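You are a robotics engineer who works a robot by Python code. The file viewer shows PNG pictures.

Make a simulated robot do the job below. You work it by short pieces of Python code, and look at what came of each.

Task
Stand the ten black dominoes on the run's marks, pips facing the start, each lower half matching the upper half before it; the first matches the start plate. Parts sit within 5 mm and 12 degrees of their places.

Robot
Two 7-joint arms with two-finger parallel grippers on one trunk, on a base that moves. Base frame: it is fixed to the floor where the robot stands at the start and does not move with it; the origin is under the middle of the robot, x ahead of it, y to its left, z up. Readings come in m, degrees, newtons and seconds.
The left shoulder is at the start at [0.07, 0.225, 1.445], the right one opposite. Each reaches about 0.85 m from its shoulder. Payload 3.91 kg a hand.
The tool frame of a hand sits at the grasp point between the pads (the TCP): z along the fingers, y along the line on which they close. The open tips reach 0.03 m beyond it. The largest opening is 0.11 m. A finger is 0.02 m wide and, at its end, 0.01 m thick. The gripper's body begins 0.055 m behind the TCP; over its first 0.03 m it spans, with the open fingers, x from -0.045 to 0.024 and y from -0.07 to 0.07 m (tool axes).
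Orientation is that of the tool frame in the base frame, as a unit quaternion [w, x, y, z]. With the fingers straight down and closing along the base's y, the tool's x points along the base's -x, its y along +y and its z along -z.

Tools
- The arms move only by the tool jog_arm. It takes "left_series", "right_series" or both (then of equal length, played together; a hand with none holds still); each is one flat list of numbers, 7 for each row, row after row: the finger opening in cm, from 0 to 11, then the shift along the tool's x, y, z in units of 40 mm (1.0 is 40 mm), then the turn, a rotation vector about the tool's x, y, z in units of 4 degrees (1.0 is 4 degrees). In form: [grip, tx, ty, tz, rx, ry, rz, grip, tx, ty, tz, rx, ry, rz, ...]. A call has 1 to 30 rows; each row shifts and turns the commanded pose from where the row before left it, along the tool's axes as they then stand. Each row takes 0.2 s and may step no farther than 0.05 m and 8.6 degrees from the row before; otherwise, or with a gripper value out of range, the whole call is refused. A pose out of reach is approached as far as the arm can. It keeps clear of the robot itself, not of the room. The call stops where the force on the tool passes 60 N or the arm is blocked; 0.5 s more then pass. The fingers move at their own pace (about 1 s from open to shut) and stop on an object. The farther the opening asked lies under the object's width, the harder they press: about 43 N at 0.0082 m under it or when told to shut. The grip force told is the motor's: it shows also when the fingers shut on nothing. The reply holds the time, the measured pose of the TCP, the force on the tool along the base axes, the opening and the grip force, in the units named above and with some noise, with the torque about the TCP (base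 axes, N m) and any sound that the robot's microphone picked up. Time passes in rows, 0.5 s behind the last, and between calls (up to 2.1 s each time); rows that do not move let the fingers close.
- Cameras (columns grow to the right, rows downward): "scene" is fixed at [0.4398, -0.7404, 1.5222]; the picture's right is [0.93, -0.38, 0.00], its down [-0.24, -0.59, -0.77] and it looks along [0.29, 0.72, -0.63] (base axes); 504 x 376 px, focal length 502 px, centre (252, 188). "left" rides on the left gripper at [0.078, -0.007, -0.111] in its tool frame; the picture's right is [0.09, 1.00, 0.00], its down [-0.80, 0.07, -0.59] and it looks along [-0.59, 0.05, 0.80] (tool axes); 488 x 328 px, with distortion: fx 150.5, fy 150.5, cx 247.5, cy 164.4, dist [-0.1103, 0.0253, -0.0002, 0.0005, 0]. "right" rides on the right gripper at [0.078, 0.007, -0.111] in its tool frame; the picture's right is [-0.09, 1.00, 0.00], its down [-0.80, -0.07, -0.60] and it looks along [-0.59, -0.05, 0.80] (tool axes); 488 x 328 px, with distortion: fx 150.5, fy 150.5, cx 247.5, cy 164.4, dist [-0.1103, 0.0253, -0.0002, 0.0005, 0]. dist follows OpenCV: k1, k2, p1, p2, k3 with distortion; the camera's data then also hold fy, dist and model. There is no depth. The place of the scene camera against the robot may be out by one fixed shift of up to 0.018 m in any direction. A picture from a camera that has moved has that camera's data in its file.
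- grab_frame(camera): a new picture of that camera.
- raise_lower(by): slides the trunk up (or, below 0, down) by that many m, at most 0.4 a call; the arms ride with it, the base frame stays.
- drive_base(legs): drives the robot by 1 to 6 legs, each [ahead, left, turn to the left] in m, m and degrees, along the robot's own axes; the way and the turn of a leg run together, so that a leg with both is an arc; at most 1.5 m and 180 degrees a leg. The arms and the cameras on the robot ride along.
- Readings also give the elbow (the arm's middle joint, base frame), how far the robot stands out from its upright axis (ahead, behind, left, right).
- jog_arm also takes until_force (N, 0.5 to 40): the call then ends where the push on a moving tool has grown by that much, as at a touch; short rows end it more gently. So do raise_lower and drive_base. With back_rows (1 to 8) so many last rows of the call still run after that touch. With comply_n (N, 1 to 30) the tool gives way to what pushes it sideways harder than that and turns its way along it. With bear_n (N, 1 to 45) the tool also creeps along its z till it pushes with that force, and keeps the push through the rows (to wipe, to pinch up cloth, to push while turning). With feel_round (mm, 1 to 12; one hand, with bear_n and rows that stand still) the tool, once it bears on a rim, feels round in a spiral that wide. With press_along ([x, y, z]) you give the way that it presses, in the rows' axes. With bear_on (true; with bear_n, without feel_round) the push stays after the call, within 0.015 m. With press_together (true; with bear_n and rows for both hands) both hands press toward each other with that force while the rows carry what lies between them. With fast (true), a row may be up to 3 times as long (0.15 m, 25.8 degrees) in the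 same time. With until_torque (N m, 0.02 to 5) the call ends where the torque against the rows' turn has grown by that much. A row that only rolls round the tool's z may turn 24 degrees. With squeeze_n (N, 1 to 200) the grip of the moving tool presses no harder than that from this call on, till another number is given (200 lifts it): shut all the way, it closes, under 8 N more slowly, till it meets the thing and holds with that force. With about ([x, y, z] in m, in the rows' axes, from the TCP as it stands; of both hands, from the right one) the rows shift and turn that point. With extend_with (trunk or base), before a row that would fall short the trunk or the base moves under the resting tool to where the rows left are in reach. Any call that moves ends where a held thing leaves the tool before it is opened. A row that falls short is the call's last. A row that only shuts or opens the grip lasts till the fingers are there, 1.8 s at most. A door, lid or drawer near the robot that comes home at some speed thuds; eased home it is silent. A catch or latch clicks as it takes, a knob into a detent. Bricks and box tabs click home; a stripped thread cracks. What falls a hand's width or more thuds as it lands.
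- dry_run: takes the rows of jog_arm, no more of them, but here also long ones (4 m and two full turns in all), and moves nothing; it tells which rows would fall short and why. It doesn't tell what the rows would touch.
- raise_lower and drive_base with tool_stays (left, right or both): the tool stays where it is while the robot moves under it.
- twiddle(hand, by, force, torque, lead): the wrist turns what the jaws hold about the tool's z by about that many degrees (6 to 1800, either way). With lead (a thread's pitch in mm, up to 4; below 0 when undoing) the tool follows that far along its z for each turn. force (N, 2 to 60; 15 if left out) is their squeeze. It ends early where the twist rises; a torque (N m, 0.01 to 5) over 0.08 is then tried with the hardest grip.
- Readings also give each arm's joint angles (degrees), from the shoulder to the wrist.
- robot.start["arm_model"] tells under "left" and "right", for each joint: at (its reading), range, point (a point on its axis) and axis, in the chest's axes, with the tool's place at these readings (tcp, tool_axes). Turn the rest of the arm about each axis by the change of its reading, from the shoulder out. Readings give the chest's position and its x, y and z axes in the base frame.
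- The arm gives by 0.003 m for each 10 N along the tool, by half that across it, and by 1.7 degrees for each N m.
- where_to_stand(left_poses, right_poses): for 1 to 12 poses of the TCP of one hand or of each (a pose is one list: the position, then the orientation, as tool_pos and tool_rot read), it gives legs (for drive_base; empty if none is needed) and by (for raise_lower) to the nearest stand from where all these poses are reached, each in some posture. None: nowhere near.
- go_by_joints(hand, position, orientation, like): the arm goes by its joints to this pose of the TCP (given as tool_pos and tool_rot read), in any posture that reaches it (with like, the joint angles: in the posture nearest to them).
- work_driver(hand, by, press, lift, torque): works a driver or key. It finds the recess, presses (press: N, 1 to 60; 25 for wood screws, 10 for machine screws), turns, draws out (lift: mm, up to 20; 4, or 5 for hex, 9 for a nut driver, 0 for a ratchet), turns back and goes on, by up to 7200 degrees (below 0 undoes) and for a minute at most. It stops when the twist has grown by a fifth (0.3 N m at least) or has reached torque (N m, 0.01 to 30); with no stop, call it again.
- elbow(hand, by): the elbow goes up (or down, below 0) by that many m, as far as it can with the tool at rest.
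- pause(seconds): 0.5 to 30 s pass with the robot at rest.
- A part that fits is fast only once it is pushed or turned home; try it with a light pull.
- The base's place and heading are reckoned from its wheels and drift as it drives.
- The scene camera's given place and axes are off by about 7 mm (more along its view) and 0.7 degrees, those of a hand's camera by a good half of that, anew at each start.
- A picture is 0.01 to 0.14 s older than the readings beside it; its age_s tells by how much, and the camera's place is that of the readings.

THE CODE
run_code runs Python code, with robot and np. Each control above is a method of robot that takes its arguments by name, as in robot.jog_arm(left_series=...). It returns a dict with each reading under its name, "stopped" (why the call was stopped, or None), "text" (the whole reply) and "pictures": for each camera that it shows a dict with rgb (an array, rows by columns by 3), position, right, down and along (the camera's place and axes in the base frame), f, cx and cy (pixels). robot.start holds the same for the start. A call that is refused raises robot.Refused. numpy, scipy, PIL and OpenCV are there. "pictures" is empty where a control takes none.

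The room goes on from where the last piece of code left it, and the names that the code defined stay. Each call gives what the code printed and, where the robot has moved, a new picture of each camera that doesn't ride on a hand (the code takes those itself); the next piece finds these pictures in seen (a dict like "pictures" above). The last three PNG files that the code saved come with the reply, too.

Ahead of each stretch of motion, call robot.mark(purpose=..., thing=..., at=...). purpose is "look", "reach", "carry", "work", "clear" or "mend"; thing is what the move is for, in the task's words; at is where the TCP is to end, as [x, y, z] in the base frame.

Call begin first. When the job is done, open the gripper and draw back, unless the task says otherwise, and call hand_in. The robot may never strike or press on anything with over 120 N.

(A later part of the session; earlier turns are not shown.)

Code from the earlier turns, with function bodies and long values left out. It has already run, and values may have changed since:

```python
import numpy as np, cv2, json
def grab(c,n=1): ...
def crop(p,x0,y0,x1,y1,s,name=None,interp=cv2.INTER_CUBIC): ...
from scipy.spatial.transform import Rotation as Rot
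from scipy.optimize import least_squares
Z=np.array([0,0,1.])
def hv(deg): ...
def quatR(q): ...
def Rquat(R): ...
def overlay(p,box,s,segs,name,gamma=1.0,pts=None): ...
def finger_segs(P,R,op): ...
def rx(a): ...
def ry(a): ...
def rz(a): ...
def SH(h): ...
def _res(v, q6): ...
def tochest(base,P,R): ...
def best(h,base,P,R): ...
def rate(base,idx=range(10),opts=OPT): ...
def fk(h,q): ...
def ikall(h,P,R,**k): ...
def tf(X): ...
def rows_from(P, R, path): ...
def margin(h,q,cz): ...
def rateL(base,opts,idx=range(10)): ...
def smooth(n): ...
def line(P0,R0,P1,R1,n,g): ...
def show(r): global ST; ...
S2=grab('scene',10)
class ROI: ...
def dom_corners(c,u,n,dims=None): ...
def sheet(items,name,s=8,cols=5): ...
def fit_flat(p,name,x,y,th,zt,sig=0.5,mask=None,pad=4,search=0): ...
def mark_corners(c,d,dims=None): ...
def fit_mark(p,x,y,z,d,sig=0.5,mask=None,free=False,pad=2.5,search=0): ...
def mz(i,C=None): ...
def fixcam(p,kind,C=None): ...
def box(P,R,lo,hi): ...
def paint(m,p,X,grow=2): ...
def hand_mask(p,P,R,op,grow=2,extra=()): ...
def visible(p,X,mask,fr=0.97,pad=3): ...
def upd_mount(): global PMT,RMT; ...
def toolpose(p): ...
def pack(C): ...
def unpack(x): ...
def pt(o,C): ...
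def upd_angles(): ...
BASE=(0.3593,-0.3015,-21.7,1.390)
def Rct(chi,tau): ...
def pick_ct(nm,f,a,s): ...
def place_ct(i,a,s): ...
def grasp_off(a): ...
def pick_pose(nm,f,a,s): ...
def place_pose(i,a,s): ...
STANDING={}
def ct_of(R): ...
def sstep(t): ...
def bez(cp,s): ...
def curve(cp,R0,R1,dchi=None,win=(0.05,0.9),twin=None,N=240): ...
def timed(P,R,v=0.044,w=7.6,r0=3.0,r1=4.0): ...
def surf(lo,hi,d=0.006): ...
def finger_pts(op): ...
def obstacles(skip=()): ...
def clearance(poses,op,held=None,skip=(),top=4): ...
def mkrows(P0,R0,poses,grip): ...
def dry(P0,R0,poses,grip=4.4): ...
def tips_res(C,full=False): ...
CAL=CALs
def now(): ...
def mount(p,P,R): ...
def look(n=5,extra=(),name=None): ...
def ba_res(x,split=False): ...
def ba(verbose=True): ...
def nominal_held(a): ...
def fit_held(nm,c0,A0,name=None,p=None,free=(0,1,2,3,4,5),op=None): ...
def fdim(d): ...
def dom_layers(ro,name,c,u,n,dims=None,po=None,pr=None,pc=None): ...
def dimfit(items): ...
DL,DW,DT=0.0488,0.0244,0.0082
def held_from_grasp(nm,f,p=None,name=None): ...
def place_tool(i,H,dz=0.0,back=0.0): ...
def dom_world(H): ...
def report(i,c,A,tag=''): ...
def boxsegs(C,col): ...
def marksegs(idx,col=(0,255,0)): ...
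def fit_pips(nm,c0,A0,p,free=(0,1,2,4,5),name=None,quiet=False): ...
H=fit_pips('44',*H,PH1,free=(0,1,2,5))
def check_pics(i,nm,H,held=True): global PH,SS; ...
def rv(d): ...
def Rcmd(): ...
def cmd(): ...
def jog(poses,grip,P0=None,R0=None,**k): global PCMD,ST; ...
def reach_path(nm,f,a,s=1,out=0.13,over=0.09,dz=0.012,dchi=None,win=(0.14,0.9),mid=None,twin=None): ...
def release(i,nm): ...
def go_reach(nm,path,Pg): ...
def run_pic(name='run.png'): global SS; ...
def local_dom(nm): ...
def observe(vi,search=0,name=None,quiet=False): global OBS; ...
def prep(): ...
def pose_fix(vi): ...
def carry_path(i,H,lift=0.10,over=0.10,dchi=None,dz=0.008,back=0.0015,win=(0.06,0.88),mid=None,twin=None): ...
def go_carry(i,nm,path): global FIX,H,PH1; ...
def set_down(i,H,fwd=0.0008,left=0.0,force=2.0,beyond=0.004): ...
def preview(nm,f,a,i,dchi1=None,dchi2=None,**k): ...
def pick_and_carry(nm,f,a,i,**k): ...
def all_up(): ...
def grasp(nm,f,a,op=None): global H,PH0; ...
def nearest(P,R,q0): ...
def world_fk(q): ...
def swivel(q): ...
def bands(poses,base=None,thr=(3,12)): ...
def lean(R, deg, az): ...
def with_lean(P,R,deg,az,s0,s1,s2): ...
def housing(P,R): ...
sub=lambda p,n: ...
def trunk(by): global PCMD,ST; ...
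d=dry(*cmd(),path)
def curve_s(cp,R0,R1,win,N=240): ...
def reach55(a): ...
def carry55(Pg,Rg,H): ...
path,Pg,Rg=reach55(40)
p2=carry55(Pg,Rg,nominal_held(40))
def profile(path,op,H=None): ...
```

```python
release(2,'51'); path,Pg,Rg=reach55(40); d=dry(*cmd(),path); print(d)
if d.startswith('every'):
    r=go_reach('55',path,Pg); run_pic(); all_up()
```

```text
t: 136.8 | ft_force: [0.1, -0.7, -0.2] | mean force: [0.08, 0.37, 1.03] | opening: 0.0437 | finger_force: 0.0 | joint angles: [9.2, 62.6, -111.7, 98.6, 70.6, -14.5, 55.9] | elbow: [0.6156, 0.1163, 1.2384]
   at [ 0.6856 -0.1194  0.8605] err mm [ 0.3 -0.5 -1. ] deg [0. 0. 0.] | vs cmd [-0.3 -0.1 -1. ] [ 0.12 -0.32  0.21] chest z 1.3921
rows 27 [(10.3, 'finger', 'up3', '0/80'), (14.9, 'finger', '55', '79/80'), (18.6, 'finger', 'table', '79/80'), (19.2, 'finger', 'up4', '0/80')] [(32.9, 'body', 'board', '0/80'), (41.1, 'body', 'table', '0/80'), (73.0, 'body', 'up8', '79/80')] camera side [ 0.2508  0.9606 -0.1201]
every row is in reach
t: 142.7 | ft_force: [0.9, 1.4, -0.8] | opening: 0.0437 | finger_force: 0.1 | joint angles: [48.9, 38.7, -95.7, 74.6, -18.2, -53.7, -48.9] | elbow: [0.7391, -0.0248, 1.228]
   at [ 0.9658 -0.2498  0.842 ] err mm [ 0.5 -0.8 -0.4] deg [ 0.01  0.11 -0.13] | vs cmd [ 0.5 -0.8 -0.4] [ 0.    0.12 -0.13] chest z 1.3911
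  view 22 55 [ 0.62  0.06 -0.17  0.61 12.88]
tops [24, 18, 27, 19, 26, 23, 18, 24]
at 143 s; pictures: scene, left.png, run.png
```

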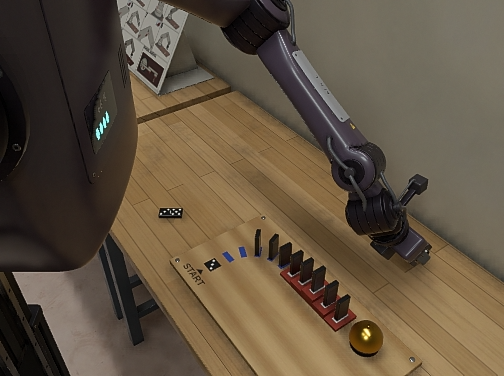

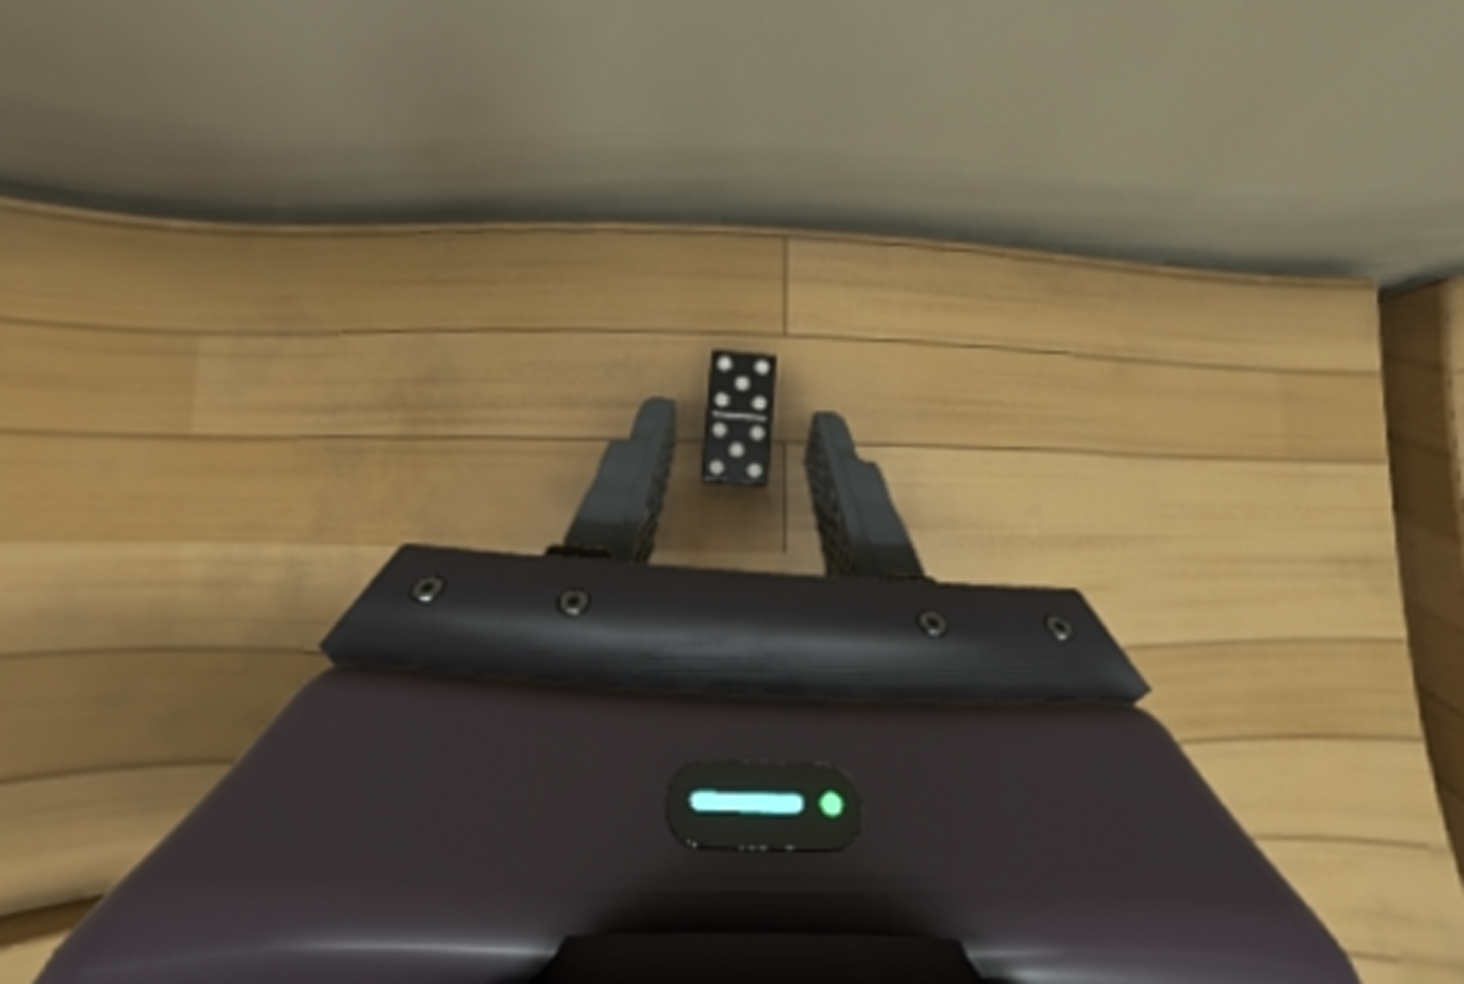

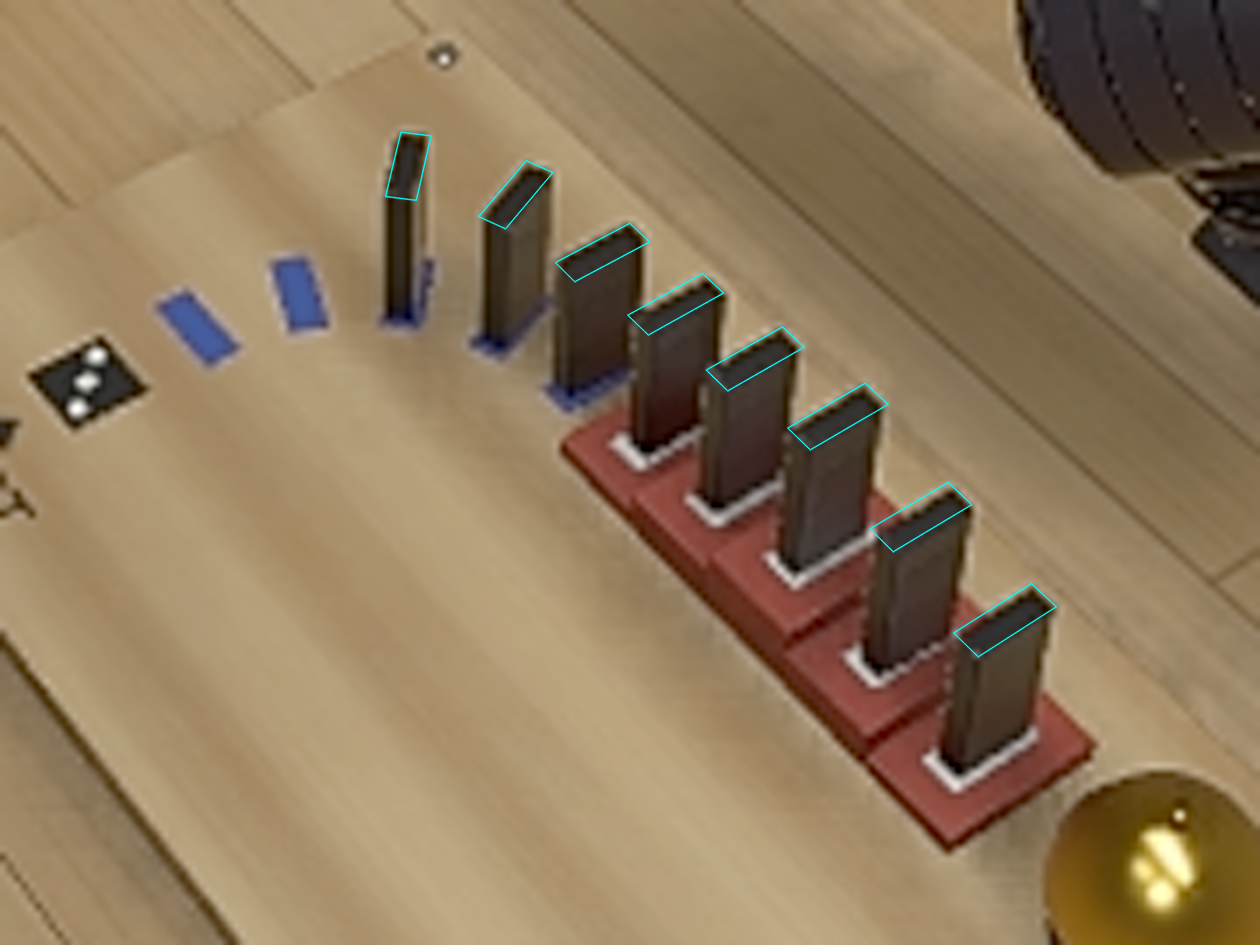

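```python
r=grasp('55',1,40)
if 0.021<r['left_opening']<0.026:
    path=carry55(*cmd(),H); Pp,Rp=place_tool(1,H,-0.003); d=dry(*cmd(),path+[(Pp,Rp)],0); print(d)
    if d.startswith('every') and len(path)<=30:
        go_carry(1,'55',path); check_pics(1,'55',H)
```

```text
local 55 [ 0.62  0.06 -0.17 12.88]
t: 145.6 | ft_force: [0.4, -0.2, 1.9] | opening: 0.0234 | finger_force: 16.8 | joint angles: [48.3, 37.5, -96.7, 72.2, -16.5, -52.6, -49.2] | elbow: [0.7383, -0.031, 1.2267]
   at [ 0.9662 -0.2488  0.8302] err mm [ 0.3  0.2 -0.2] deg [-0.02 -0.04  0.07] | vs cmd [ 0.5 -0.3 -0.4] [-0.03  0.09 -0.05] chest z 1.3911
pips 55 du,dw,dn,rot [-0.41  0.13  0.    0.    0.   -0.23  0.54] rms 11.8
pips 55 du,dw,dn,rot [-0.4   0.13  0.02  0.    0.   -0.23  0.54] rms 11.9
rows 28 [(11.8, 'held', 'board', '76/77'), (20.1, 'held', 'up3', '76/77'), (21.0, 'finger', 'up3', '76/77'), (23.5, 'held', 'table', '76/77')] [(60.7, 'body', 'board', '76/77'), (69.2, 'body', 'table', '76/77'), (80.0, 'body', 'up8', '0/77')] camera side [-0.0311  0.9896 -0.1402]
every row is in reach
t: 152.2 | ft_force: [0.3, -0.8, -0.8] | opening: 0.0234 | finger_force: 16.2 | joint angles: [-24.2, 54.9, -73.5, 107.1, 71.7, -24.0, 46.2] | elbow: [0.5259, 0.1282, 1.2167]
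   at [ 0.6527 -0.1176  0.8693] err mm [-0.8  0.7 -1.9] deg [ 0.17  0.18 -0.04] | vs cmd [-0.8  0.7 -1.9] [ 0.17  0.19 -0.05] chest z 1.392
pips 55 du,dw,dn,rot [ 0.78 -0.18  1.65  0.   -1.56 -0.05  0.53] rms 4.3
pips 55 du,dw,dn,rot [ 0.47 -0.13  0.78  0.    0.    0.02  0.53] rms 4.2
  view 23 m 1 [-1.17 -0.57  0.89  0.96  7.9 ]
  pose fix [ 0.34  0.66  0.44  0.01 -0.01  0.  ]
above mark 2: foot along -2.8 left 1.3 up 6.9 mm; lean fwd 0.2 left -0.1; yaw -0.0
pips 55 du,dw,dn,rot [ 0.29 -0.05  0.9   0.   -1.18 -0.05  0.53] rms 4.2
at 152 s; pictures: scene, left.png, chk.png
```

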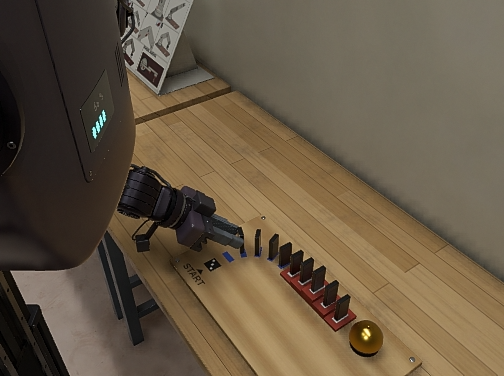

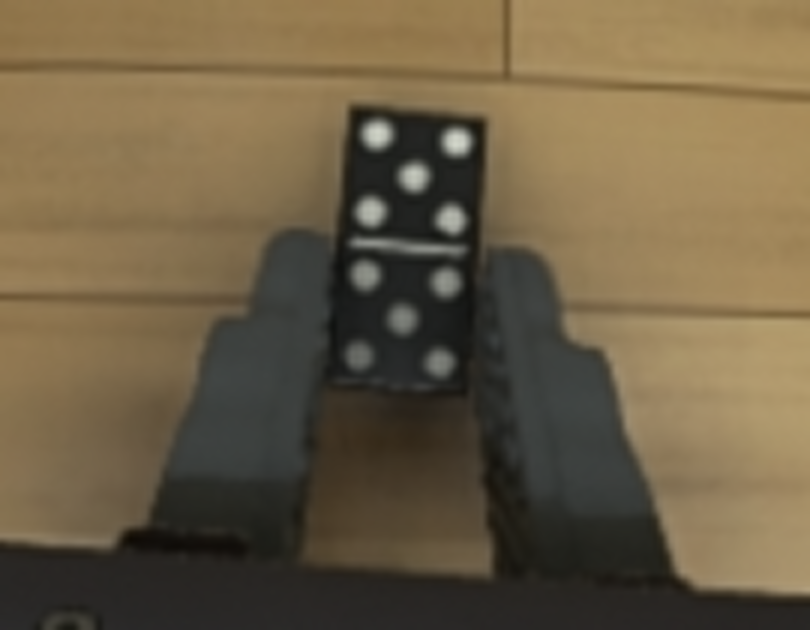

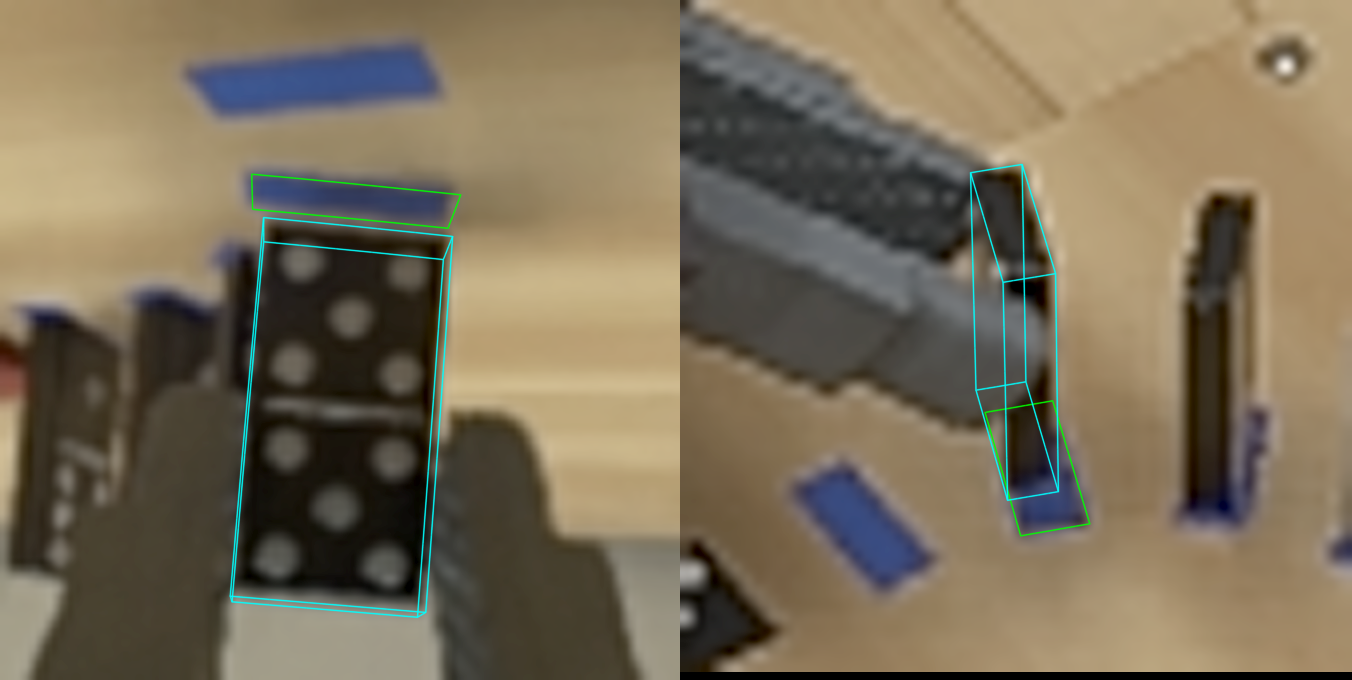

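```python
set_down(1,H,fwd=0.0008); check_pics(1,'55',H)
STANDING[1]='55'
for a in (38,45,50):
    path,Pg,ok=preview('35',0,a,0,out=0.10)
```

```text
t: 154.6 | ft_force: [-0.9, -0.4, 1.3] | opening: 0.0234 | finger_force: 15.8 | joint angles: [-23.7, 53.9, -73.1, 105.3, 70.9, -23.5, 47.2] | elbow: [0.5229, 0.1229, 1.2121] | stopped in row 9 (left hand): the force on the tool changed by as much as was asked; the commanded pose now lies on the row's line, as far along as the tool got
   at [ 0.6564 -0.1185  0.8629] err mm [0.5 0.8 4.2] deg [-0.18 -0.36  0.07] | vs cmd [-0.1  1.3  0. ] [-0.02 -0.17  0.  ] chest z 1.392
down (reading): mark 2: foot along 1.3 left 0.1 up 0.3 mm; lean fwd -0.4 left 0.1; yaw 0.1
pips 55 du,dw,dn,rot [ 0.29 -0.03  0.82  0.   -1.69 -0.05  0.51] rms 4.2
rows 18 [(10.1, 'finger', 'up2', '0/80'), (13.1, 'finger', '35', '79/80'), (15.6, 'finger', 'table', '79/80'), (17.7, 'finger', 'up3', '0/80'), (24.1, 'finger', 'board', '0/80')]
35 38 reach: every row is in reach 
   with carry: every row is in reach
rows 19 [(10.1, 'finger', 'up2', '0/80'), (13.1, 'finger', '35', '79/80'), (15.6, 'finger', 'table', '79/80'), (17.7, 'finger', 'up3', '0/80'), (24.1, 'finger', 'board', '0/80')]
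35 45 reach: every row is in reach 
   with carry: every row is in reach
rows 20 [(10.1, 'finger', 'up2', '0/80'), (13.0, 'finger', '35', '79/80'), (15.6, 'finger', 'table', '79/80'), (17.7, 'finger', 'up3', '0/80'), (24.1, 'finger', 'board', '0/80')]
35 50 reach: every row is in reach 
   with carry: every row is in reach
at 155 s; pictures: scene, chk.png
```

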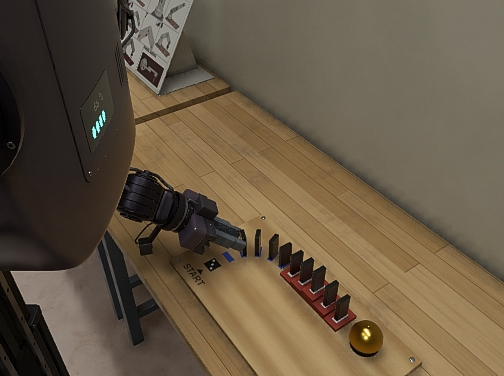

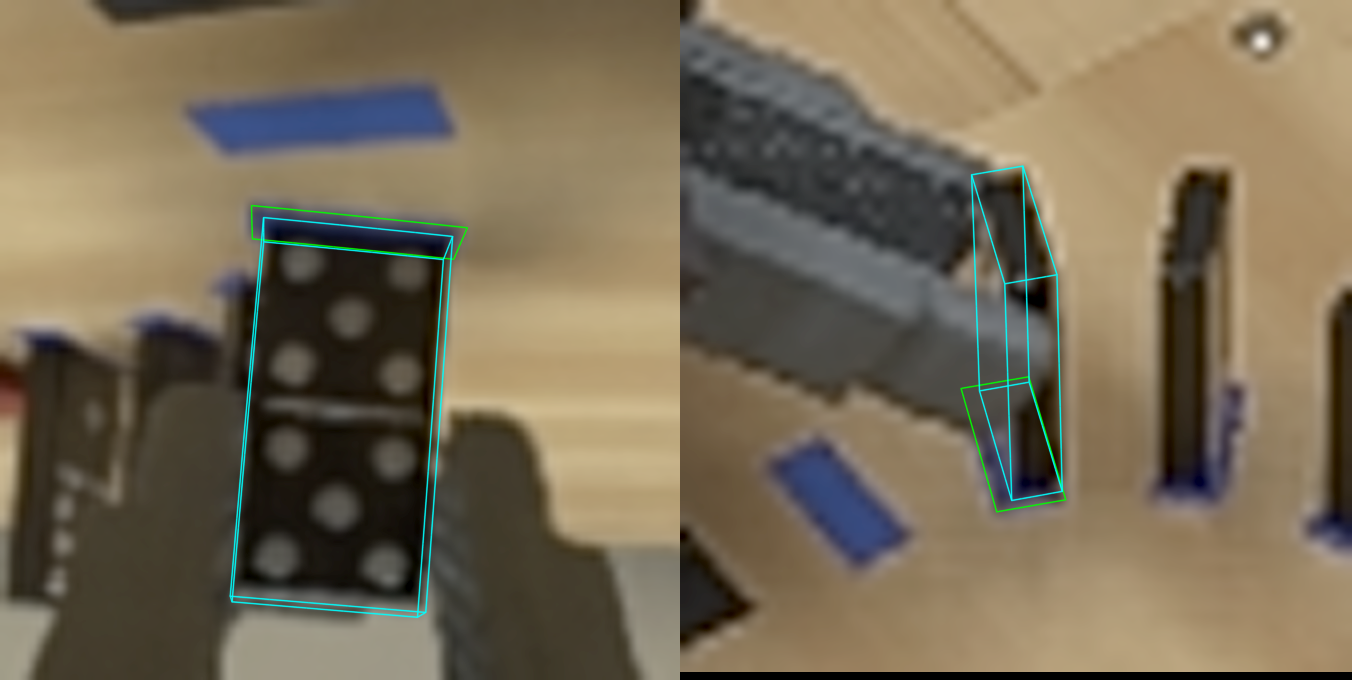

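```python
release(1,'55'); Pg,Rg=pick_pose('35',0,45,1); path=reach_path('35',0,45,out=0.12,over=0.11); profile(path,0.046); d=dry(*cmd(),path); print(d)
if d.startswith('every'):
    r=go_reach('35',path,Pg); run_pic(); all_up()
```

```text
t: 155.5 | ft_force: [0.3, 0.0, -0.4] | mean force: [0.13, -0.02, 0.71] | opening: 0.0436 | finger_force: 0.1 | joint angles: [-23.7, 53.9, -73.1, 105.3, 70.9, -23.5, 47.2] | elbow: [0.5229, 0.1229, 1.2121]
   at [ 0.6566 -0.1186  0.863 ] err mm [ 0.2 -0.1  0.1] deg [0. 0. 0.] | vs cmd [0.2 0.7 0.1] [-0.03 -0.16 -0.  ] chest z 1.392
rows 19 [(10.4, 'finger', 'up2', '0/80'), (13.3, 'finger', '35', '79/80'), (16.1, 'finger', 'table', '79/80'), (17.5, 'finger', 'up3', '0/80'), (24.1, 'finger', 'board', '0/80')]
10f/1.00 13f/1.02 35f/1.04 54f/1.07 64f/1.10 70f/1.12 76f/1.14 81f/1.14 87f/1.14 94f/1.16 100f/1.10 107f/1.09 111f/1.08 106b/1.07 93b/1.11 80b/1.07 67b/1.01 58b/0.99 56b/0.98
every row is in reach
t: 160.5 | ft_force: [-0.3, -0.2, 0.8] | opening: 0.0436 | finger_force: 0.1 | joint angles: [30.6, 62.9, -88.3, 82.2, -78.3, -5.4, 108.1] | elbow: [0.6754, 0.0923, 1.2578]
   at [0.6072 0.0345 0.8409] err mm [-1.2  1.5 -0.4] deg [-0.08  0.2  -0.05] | vs cmd [-1.2  1.5 -0.4] [-0.07  0.2  -0.03] chest z 1.3922
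  view 24 35 [-0.38 -0.37  0.06  0.66 18.73]
tops [19, 23, 17, 27, 18, 27, 25, 20, 25]
at 160 s; pictures: scene, left.png, run.png
```

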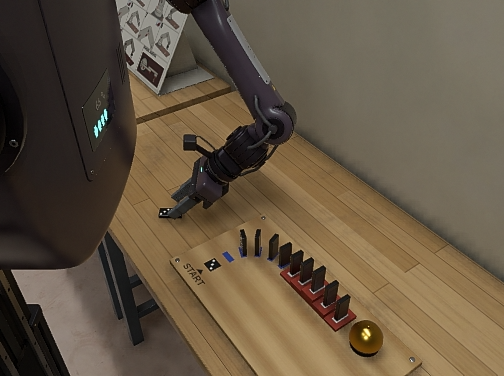

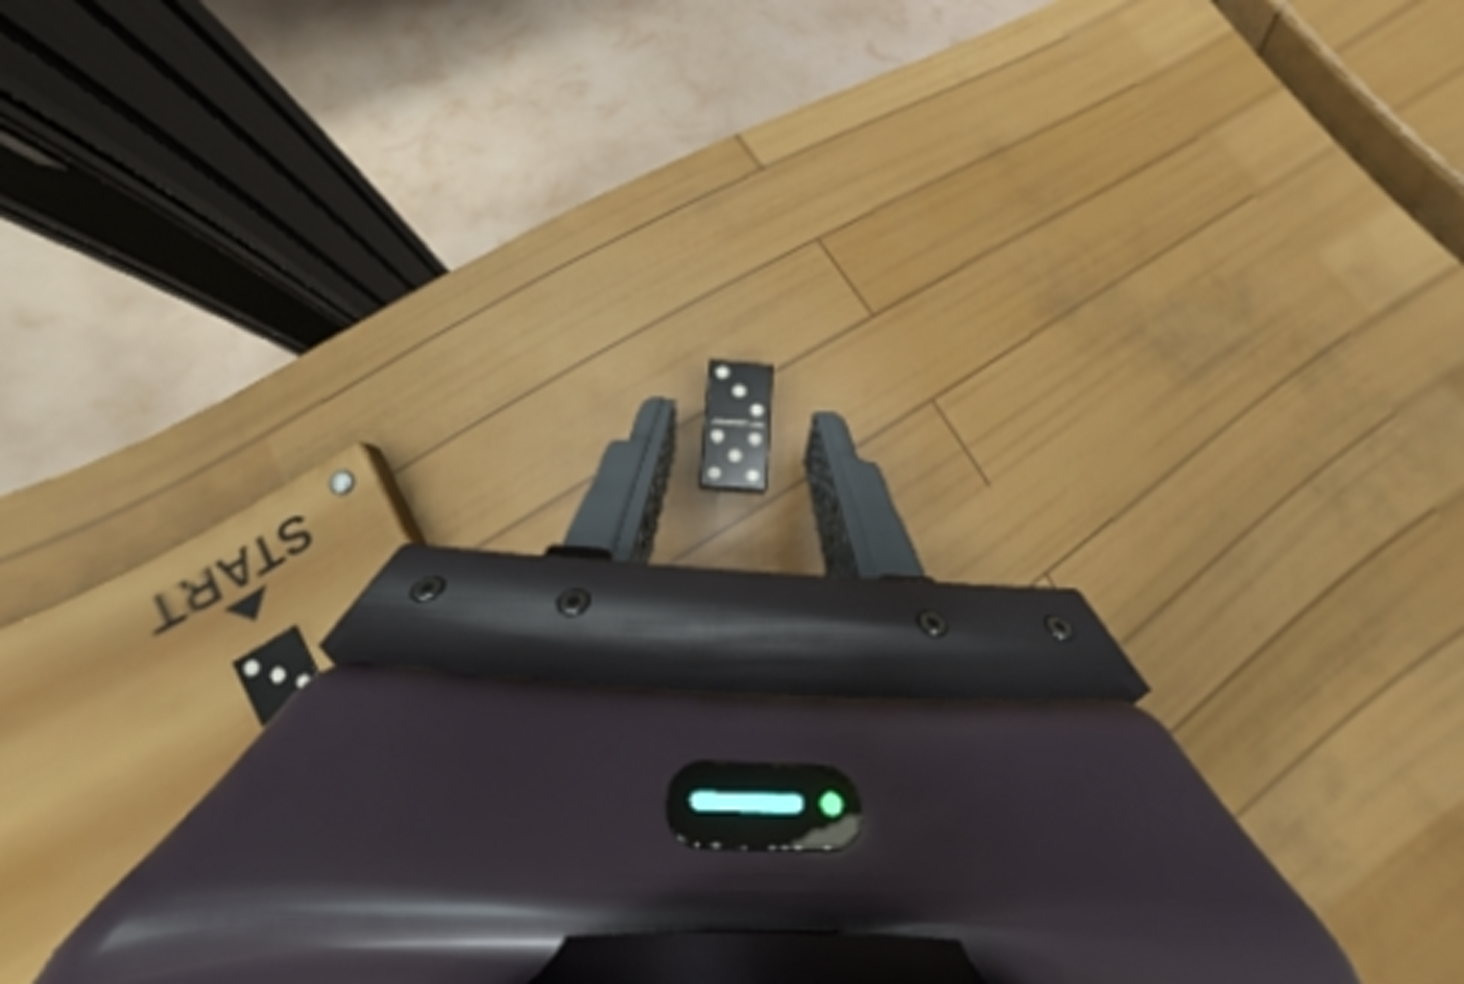

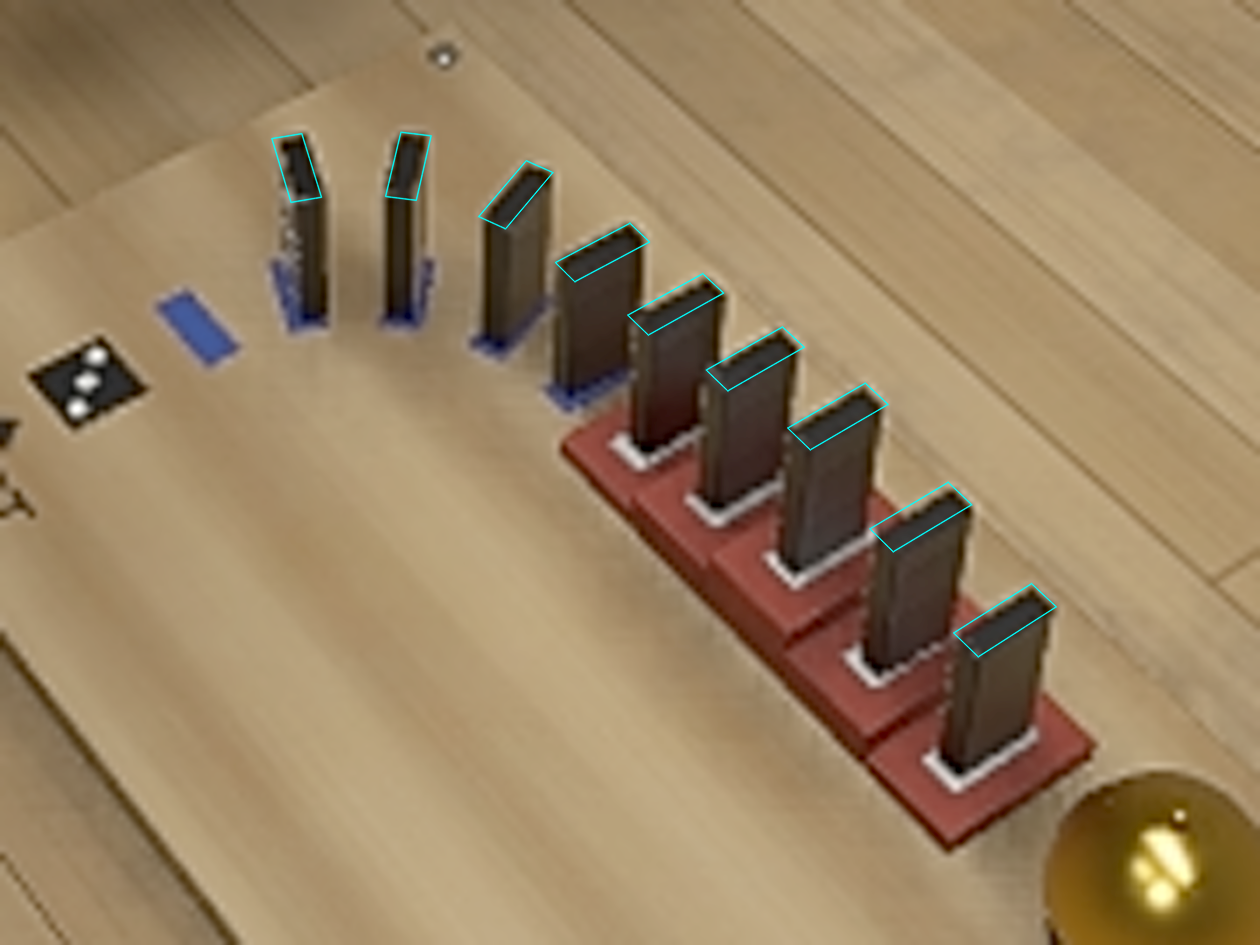

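```python
r=grasp('35',0,45)
path=carry_path(0,H,lift=0.12,over=0.09); profile(path,0.0245,H)
Pp,Rp=place_tool(0,H,-0.003)
def retreat(P0,R0):
    P1=np.array([0.57,-0.02,1.02]); R1=Rct(165,-10)
    P,R=curve([P0,P0-R0[:,2]*0.11,P1-Z*0.03+np.array([0,-0.05,0]),P1],R0,R1,win=(0.25,1.0)); return timed(P,R,r0=4,r1=4),P,R
rp,_,_=retreat(*place_tool(0,H))
print(len(path),dry(*cmd(),path+[(Pp,Rp)],0)); print(dry(*cmd(),sub(path,17)+[(Pp,Rp)]+sub(rp,11),0))
bands(path[8:]+rp[:6])
```

```text
local 35 [-0.38 -0.37  0.06 18.73]
t: 162.9 | ft_force: [0.8, -0.3, 0.3] | opening: 0.0237 | finger_force: 14.4 | joint angles: [30.3, 60.8, -88.4, 79.5, -77.8, -5.5, 107.7] | elbow: [0.6731, 0.0878, 1.2524]
   at [0.6093 0.0314 0.831 ] err mm [ 1.3 -1.2  1.7] deg [ 0.04  0.07 -0.02] | vs cmd [ 0.5 -0.3  1.5] [-0.03  0.27 -0.05] chest z 1.3922
pips 35 du,dw,dn,rot [-1.52  0.04  0.    0.    0.   -0.26  0.48] rms 13.6
pips 35 du,dw,dn,rot [-2.    0.09 -1.32  0.    0.   -0.3   0.47] rms 13.5
rows 19 [(10.2, 'held', 'board', '76/77'), (13.7, 'held', 'table', '0/77'), (14.8, 'finger', 'table', '0/77')] [(19.9, 'held', 'up2', '76/77'), (20.9, 'finger', 'up2', '76/77')] [(52.8, 'body', 'board', '0/77')]
52b/0.98 61b/1.00 75b/1.03 87b/1.05 98b/1.07 108f/1.07 103f/1.09 96f/1.11 89f/1.12 83f/1.15 78f/1.15 73h/1.16 64h/1.13 55h/1.11 44h/1.09 34h/1.07 25h/1.05 21h/1.04 19h/1.03
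19 every row is in reach
left hand would fall short: row 25, 26, 27, 28, 29 (row 25: joint 4 at its end (1 is at the shoulder); short by 0.012 m and 5.0 degrees; the last pose is in reach with the trunk moved by 0.05 m; with extend_with the robot looks for a place from which the rows are in reach)
 0 ..                         ..       .+++++.       ++++++++++. [ 0.604 -0.043  0.929] [175.   1.]
 1                              ...++++++.            ++++++++.  [ 0.604 -0.053  0.931] [178.  -5.]
 2       .                        .+..                  +++++    [ 0.604 -0.063  0.933] [180. -12.]
 3                                                       .++     [ 0.604 -0.074  0.933] [183. -19.]
 4                                                    .++++++++  [ 0.605 -0.084  0.931] [186. -26.]
 5                                                     .++##+++  [ 0.606 -0.096  0.929] [188. -32.]
 6        .+++#++.        ++##+                                  [ 0.608 -0.108  0.923] [191. -39.]
 7        .++++#++.        .+++++.                               [ 0.612 -0.12   0.912] [193. -44.]
 8       ..+++++###++.        .+++++                             [ 0.618 -0.129  0.892] [193. -45.]
 9    .....+++++####++.         +++#++                           [ 0.623 -0.13   0.879] [193. -45.]
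10     ....+++++#####++.         ++##+                           [ 0.625 -0.13   0.875] [193. -45.]
11    ....++++++####+++         .++##+                           [ 0.623 -0.13   0.871] [193. -45.]
12     ...++++###++.         .+++++                              [ 0.612 -0.132  0.883] [193. -45.]
13      .+++++++          ..+++.                                 [ 0.595 -0.131  0.904] [193. -45.]
14     .+++.            .++.                                     [ 0.578 -0.12   0.935] [192. -44.]
15  ++++.        .++++.                                          [ 0.571 -0.105  0.956] [188. -38.]
16 +.       +++.                                                 [ 0.569 -0.092  0.97 ] [183. -32.]
   -120  -90   -60   -30   0     30    60    90    120   150   180
at 163 s; pictures: scene, left.png
```

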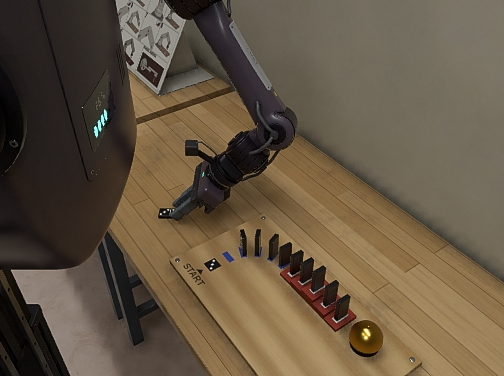

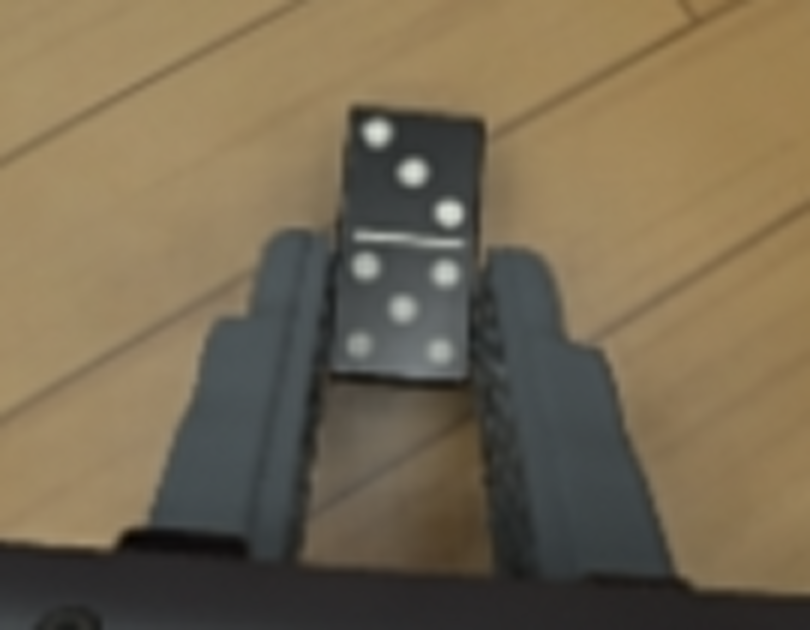

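```python
path=carry_path(0,H,lift=0.095,over=0.06); profile(path,0.0245,H)
def retreat(P0,R0):
    P1=np.array([0.57,0.12,0.97]); R1=Rct(160,-12)
    P,R=curve([P0,P0-R0[:,2]*0.12,np.array([0.56,-0.02,0.94]),P1],R0,R1,win=(0.15,1.0)); return timed(P,R,r0=4,r1=4),P,R
rp,P,R=retreat(*place_tool(0,H))
d1=dry(*cmd(),path+[(Pp,Rp)],0); d2=dry(*cmd(),sub(path,17)+[(Pp,Rp)]+sub(rp,11),0); print(d1,d2,sep='\n')
if d1.startswith('every') and d2.startswith('every'):
    go_carry(0,'35',path); check_pics(0,'35',H)
```

```text
rows 18 [(9.5, 'held', 'board', '76/77'), (10.9, 'held', 'table', '0/77'), (12.0, 'finger', 'table', '0/77')] [(19.9, 'held', 'up2', '76/77'), (20.8, 'finger', 'up2', '76/77')] [(50.3, 'body', 'board', '0/77')]
52b/0.98 60b/1.00 72b/1.02 79b/1.04 88b/1.05 97b/1.06 93f/1.08 87f/1.10 78f/1.12 71f/1.13 64f/1.13 59f/1.12 54h/1.10 46h/1.08 38h/1.06 28h/1.04 21h/1.04 19h/1.03
every row is in reach
every row is in reach
t: 167.9 | ft_force: [1.2, -0.5, -0.4] | opening: 0.0233 | finger_force: 17.0 | joint angles: [-40.1, 34.4, -51.8, 110.1, 75.4, -27.9, 35.0] | elbow: [0.4198, 0.0849, 1.1903]
   at [ 0.6247 -0.1308  0.8749] err mm [-0.1 -0.8  0.1] deg [-0.13 -0.07 -0.12] | vs cmd [-0.1 -0.8  0.1] [-0.12 -0.07 -0.1 ] chest z 1.3921
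pips 35 du,dw,dn,rot [ 0.01 -0.02 -0.56  0.   -0.01  0.33  0.49] rms 4.5
pips 35 du,dw,dn,rot [ 0.   -0.02 -0.56  0.    0.    0.33  0.49] rms 4.5
  view 25 m 1 [-1.45 -0.67 -0.02  1.14  7.2 ]
  pose fix [ 0.28  0.31  0.63  0.01 -0.01  0.  ]
above mark 1: foot along -1.1 left -0.7 up 8.8 mm; lean fwd -0.0 left 0.1; yaw -0.1
pips 35 du,dw,dn,rot [-0.09 -0.02 -0.23  0.    0.04  0.33  0.49] rms 4.6
at 168 s; pictures: scene, chk.png
```

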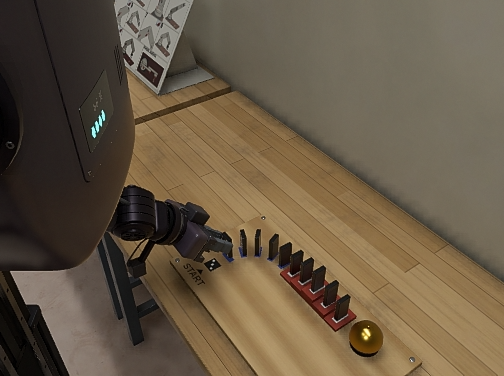

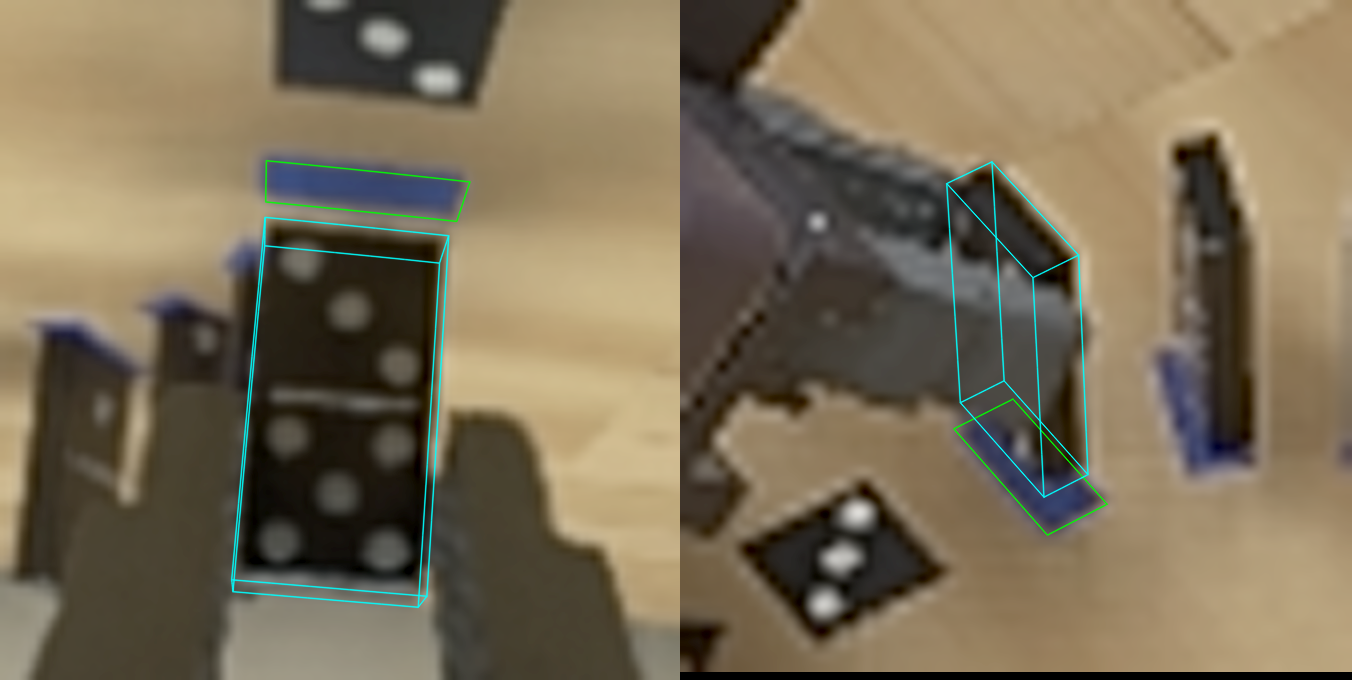

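```python
set_down(0,H,fwd=0.0005); check_pics(0,'35',H)
STANDING[0]='35'
rp,P,R=retreat(*cmd()); print(len(rp),clearance(list(zip(P[::3],R[::3])),0.046)); profile(rp,0.046); print(dry(*cmd(),rp))
```

```text
t: 169.8 | ft_force: [0.6, 0.9, 0.9] | opening: 0.0233 | finger_force: 16.9 | joint angles: [-42.0, 32.5, -48.2, 109.0, 72.1, -26.3, 35.2] | elbow: [0.4063, 0.0841, 1.1884] | stopped in row 7 (left hand): the force on the tool changed by as much as was asked; the commanded pose now lies on the row's line, as far along as the tool got
   at [ 0.6276 -0.1284  0.8671] err mm [1.4 1.5 4.6] deg [-0.12 -0.21 -0.11] | vs cmd [1.4 1.  0. ] [-0.21 -0.27 -0.19] chest z 1.3903
down (reading): mark 1: foot along 2.1 left 0.7 up 0.5 mm; lean fwd -0.2 left 0.2; yaw -0.1
pips 35 du,dw,dn,rot [ 0.19 -0.05  0.36  0.   -1.05  0.23  0.48] rms 4.3
13 [(9.9, 'finger', 'up1', '3/80'), (19.1, 'finger', 'up2', '0/80'), (27.0, 'finger', 'board', '0/80'), (38.7, 'finger', 'table', '0/80')]
10f/1.03 14f/1.04 37f/1.06 62f/1.08 74f/1.09 86f/1.12 101f/1.14 122f/1.14 150f/1.14 180f/1.13 204f/1.13 219f/1.12 224f/1.12
every row is in reach
at 170 s; pictures: scene, chk.png
```

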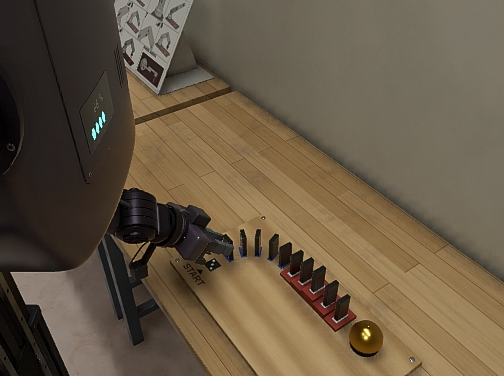

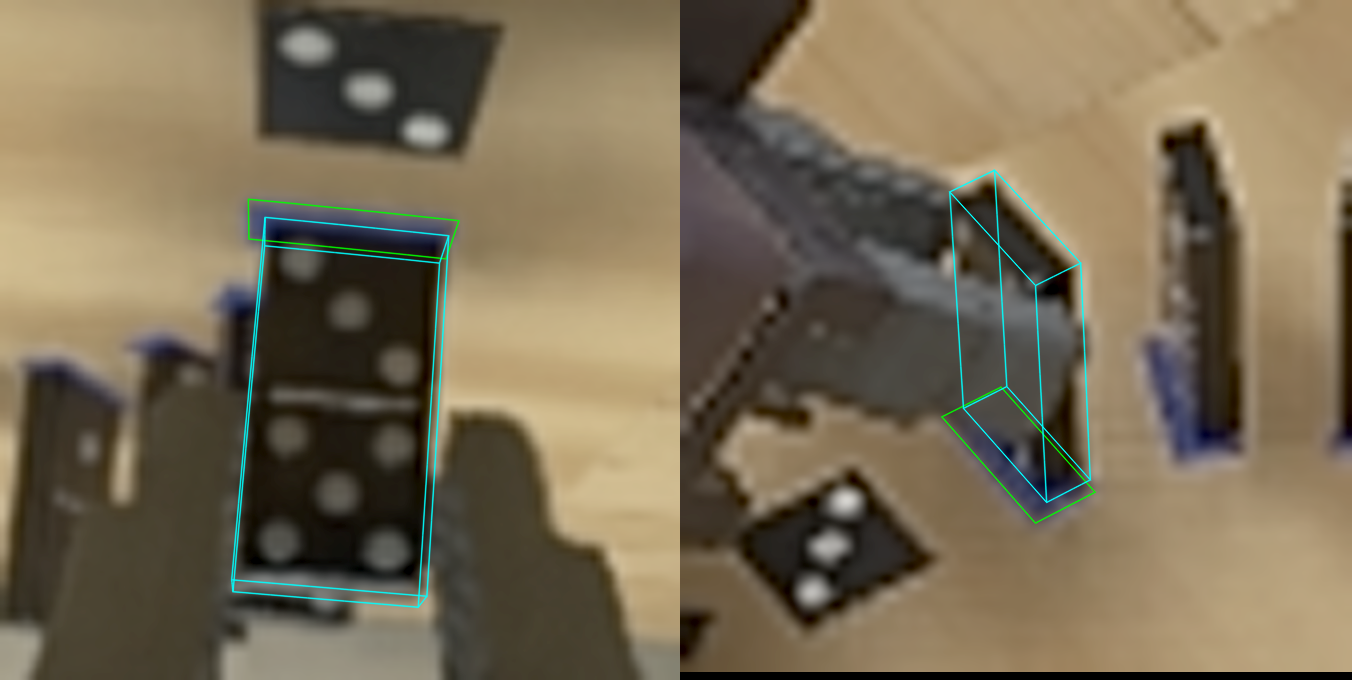

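```python
P0,R0_=cmd(); rp,P,R=retreat(P0,R0_)
robot.mark(purpose='clear',thing='3-5 domino on mark 1',at=list(rp[-1][0]))
g=[4.4]*6+list(np.linspace(4.4,11,len(rp)-4)[1:]); 
r=jog([(P0,R0_)]+rp,g,P0,R0_); print(r['text'][-200:])
run_pic(); SF=grab('scene',12); s=fixcam(SF,'scene')
# fit each standing domino against the empty-board picture
def fit_standing(i):
    x,y,d=CAL['mk'][i]
    def pose(v): return np.array([x,y,mz(i)+DL/2])+hv(d)*v[0]/1e3+hv(d+90)*v[1]/1e3,-hv(d+v[2])
    m=np.zeros(SF['rgb'].shape[:2],np.uint8)
    for j in range(10):
        if j!=i: xx,yy,dd=CAL['mk'][j]; paint(m,s,dom_corners(np.array([xx,yy,mz(j)+DL/2]),Z,-hv(dd)),1)
    c,n=pose([0,0,0]); ro=ROI(s,dom_corners(c,Z,n),pad=4,mask=m==0); bg=S2['rgb'][ro.y0:ro.y1,ro.x0:ro.x1]
    def f(v):
        c,n=pose(v-100); cov=ro.down(ro.poly(dom_corners(c,Z,n,(DL,0.0236,0.0076))),0.2); out=[]
        for k in range(3):
            b=bg[...,k]*(1-cov); A=np.stack([b,b*(ro.V-ro.V.mean())/20,cov],-1)[ro.m]; Y=ro.img[...,k][ro.m]; out.append(A@np.linalg.lstsq(A,Y,rcond=None)[0]-Y)
        return np.concatenate(out)
    r=least_squares(f,np.full(3,100.),diff_step=1e-3,loss='soft_l1',f_scale=15); return r.x-100,np.sqrt(np.mean(r.fun**2))
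for i in range(10):
    v,e=fit_standing(i); print(i+1,STANDING[i],'along %.1f mm, left %.1f mm, turn %.1f deg'%tuple(v),'rms',round(e,1))
LF=grab('left',5); crop(LF,0,0,488,328,3,'left.png');
```

```text
t: 174.1 | ft_force: [0.4, 0.2, 0.6] | opening: 0.1099 | finger_force: 0.1 | joint angles: [-46.5, 113.8, -76.5, 122.7, 47.0, -10.7, 88.4] | elbow: [0.6825, 0.1177, 1.4626]
   at [0.5695 0.1198 0.9686] err mm [-0.5 -0.2 -1.4] deg [-0.23 -0.09 -0.06] | vs cmd [-0.5 -0.2 -1.4] [-0.23 -0.09 -0.05] chest z 1.3927
g: [0.3584, -0.3022, -21.5]
stands out: [0.265, 0.265, 0.57, 0.431]
chest position: [0.3577, -0.2991, 1.3927]
chest axes: [[0.9292, -0.3697, -0.0005], [0.3697, 0.9292, -0.0012], [0.0009, 0.0009, 1.0]]
1 35 along 1.2 mm, left 0.2 mm, turn -1.7 deg rms 17.2
2 55 along 1.9 mm, left -0.3 mm, turn -1.7 deg rms 14.2
3 51 along -1.1 mm, left 0.2 mm, turn 1.4 deg rms 13.4
4 11 along 0.6 mm, left -0.0 mm, turn 1.5 deg rms 10.3
5 16 along -0.8 mm, left 0.1 mm, turn -0.6 deg rms 11.2
6 62 along 0.9 mm, left 0.9 mm, turn -0.8 deg rms 12.6
7 22 along -0.4 mm, left -0.5 mm, turn -0.6 deg rms 11.5
8 20 along 0.0 mm, left -0.6 mm, turn -0.2 deg rms 12.1
9 04 along 1.3 mm, left 0.2 mm, turn -0.3 deg rms 12.5
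10 44 along 0.1 mm, left 0.3 mm, turn -0.8 deg rms 12.2
at 174 s; pictures: scene, run.png, left.png
```

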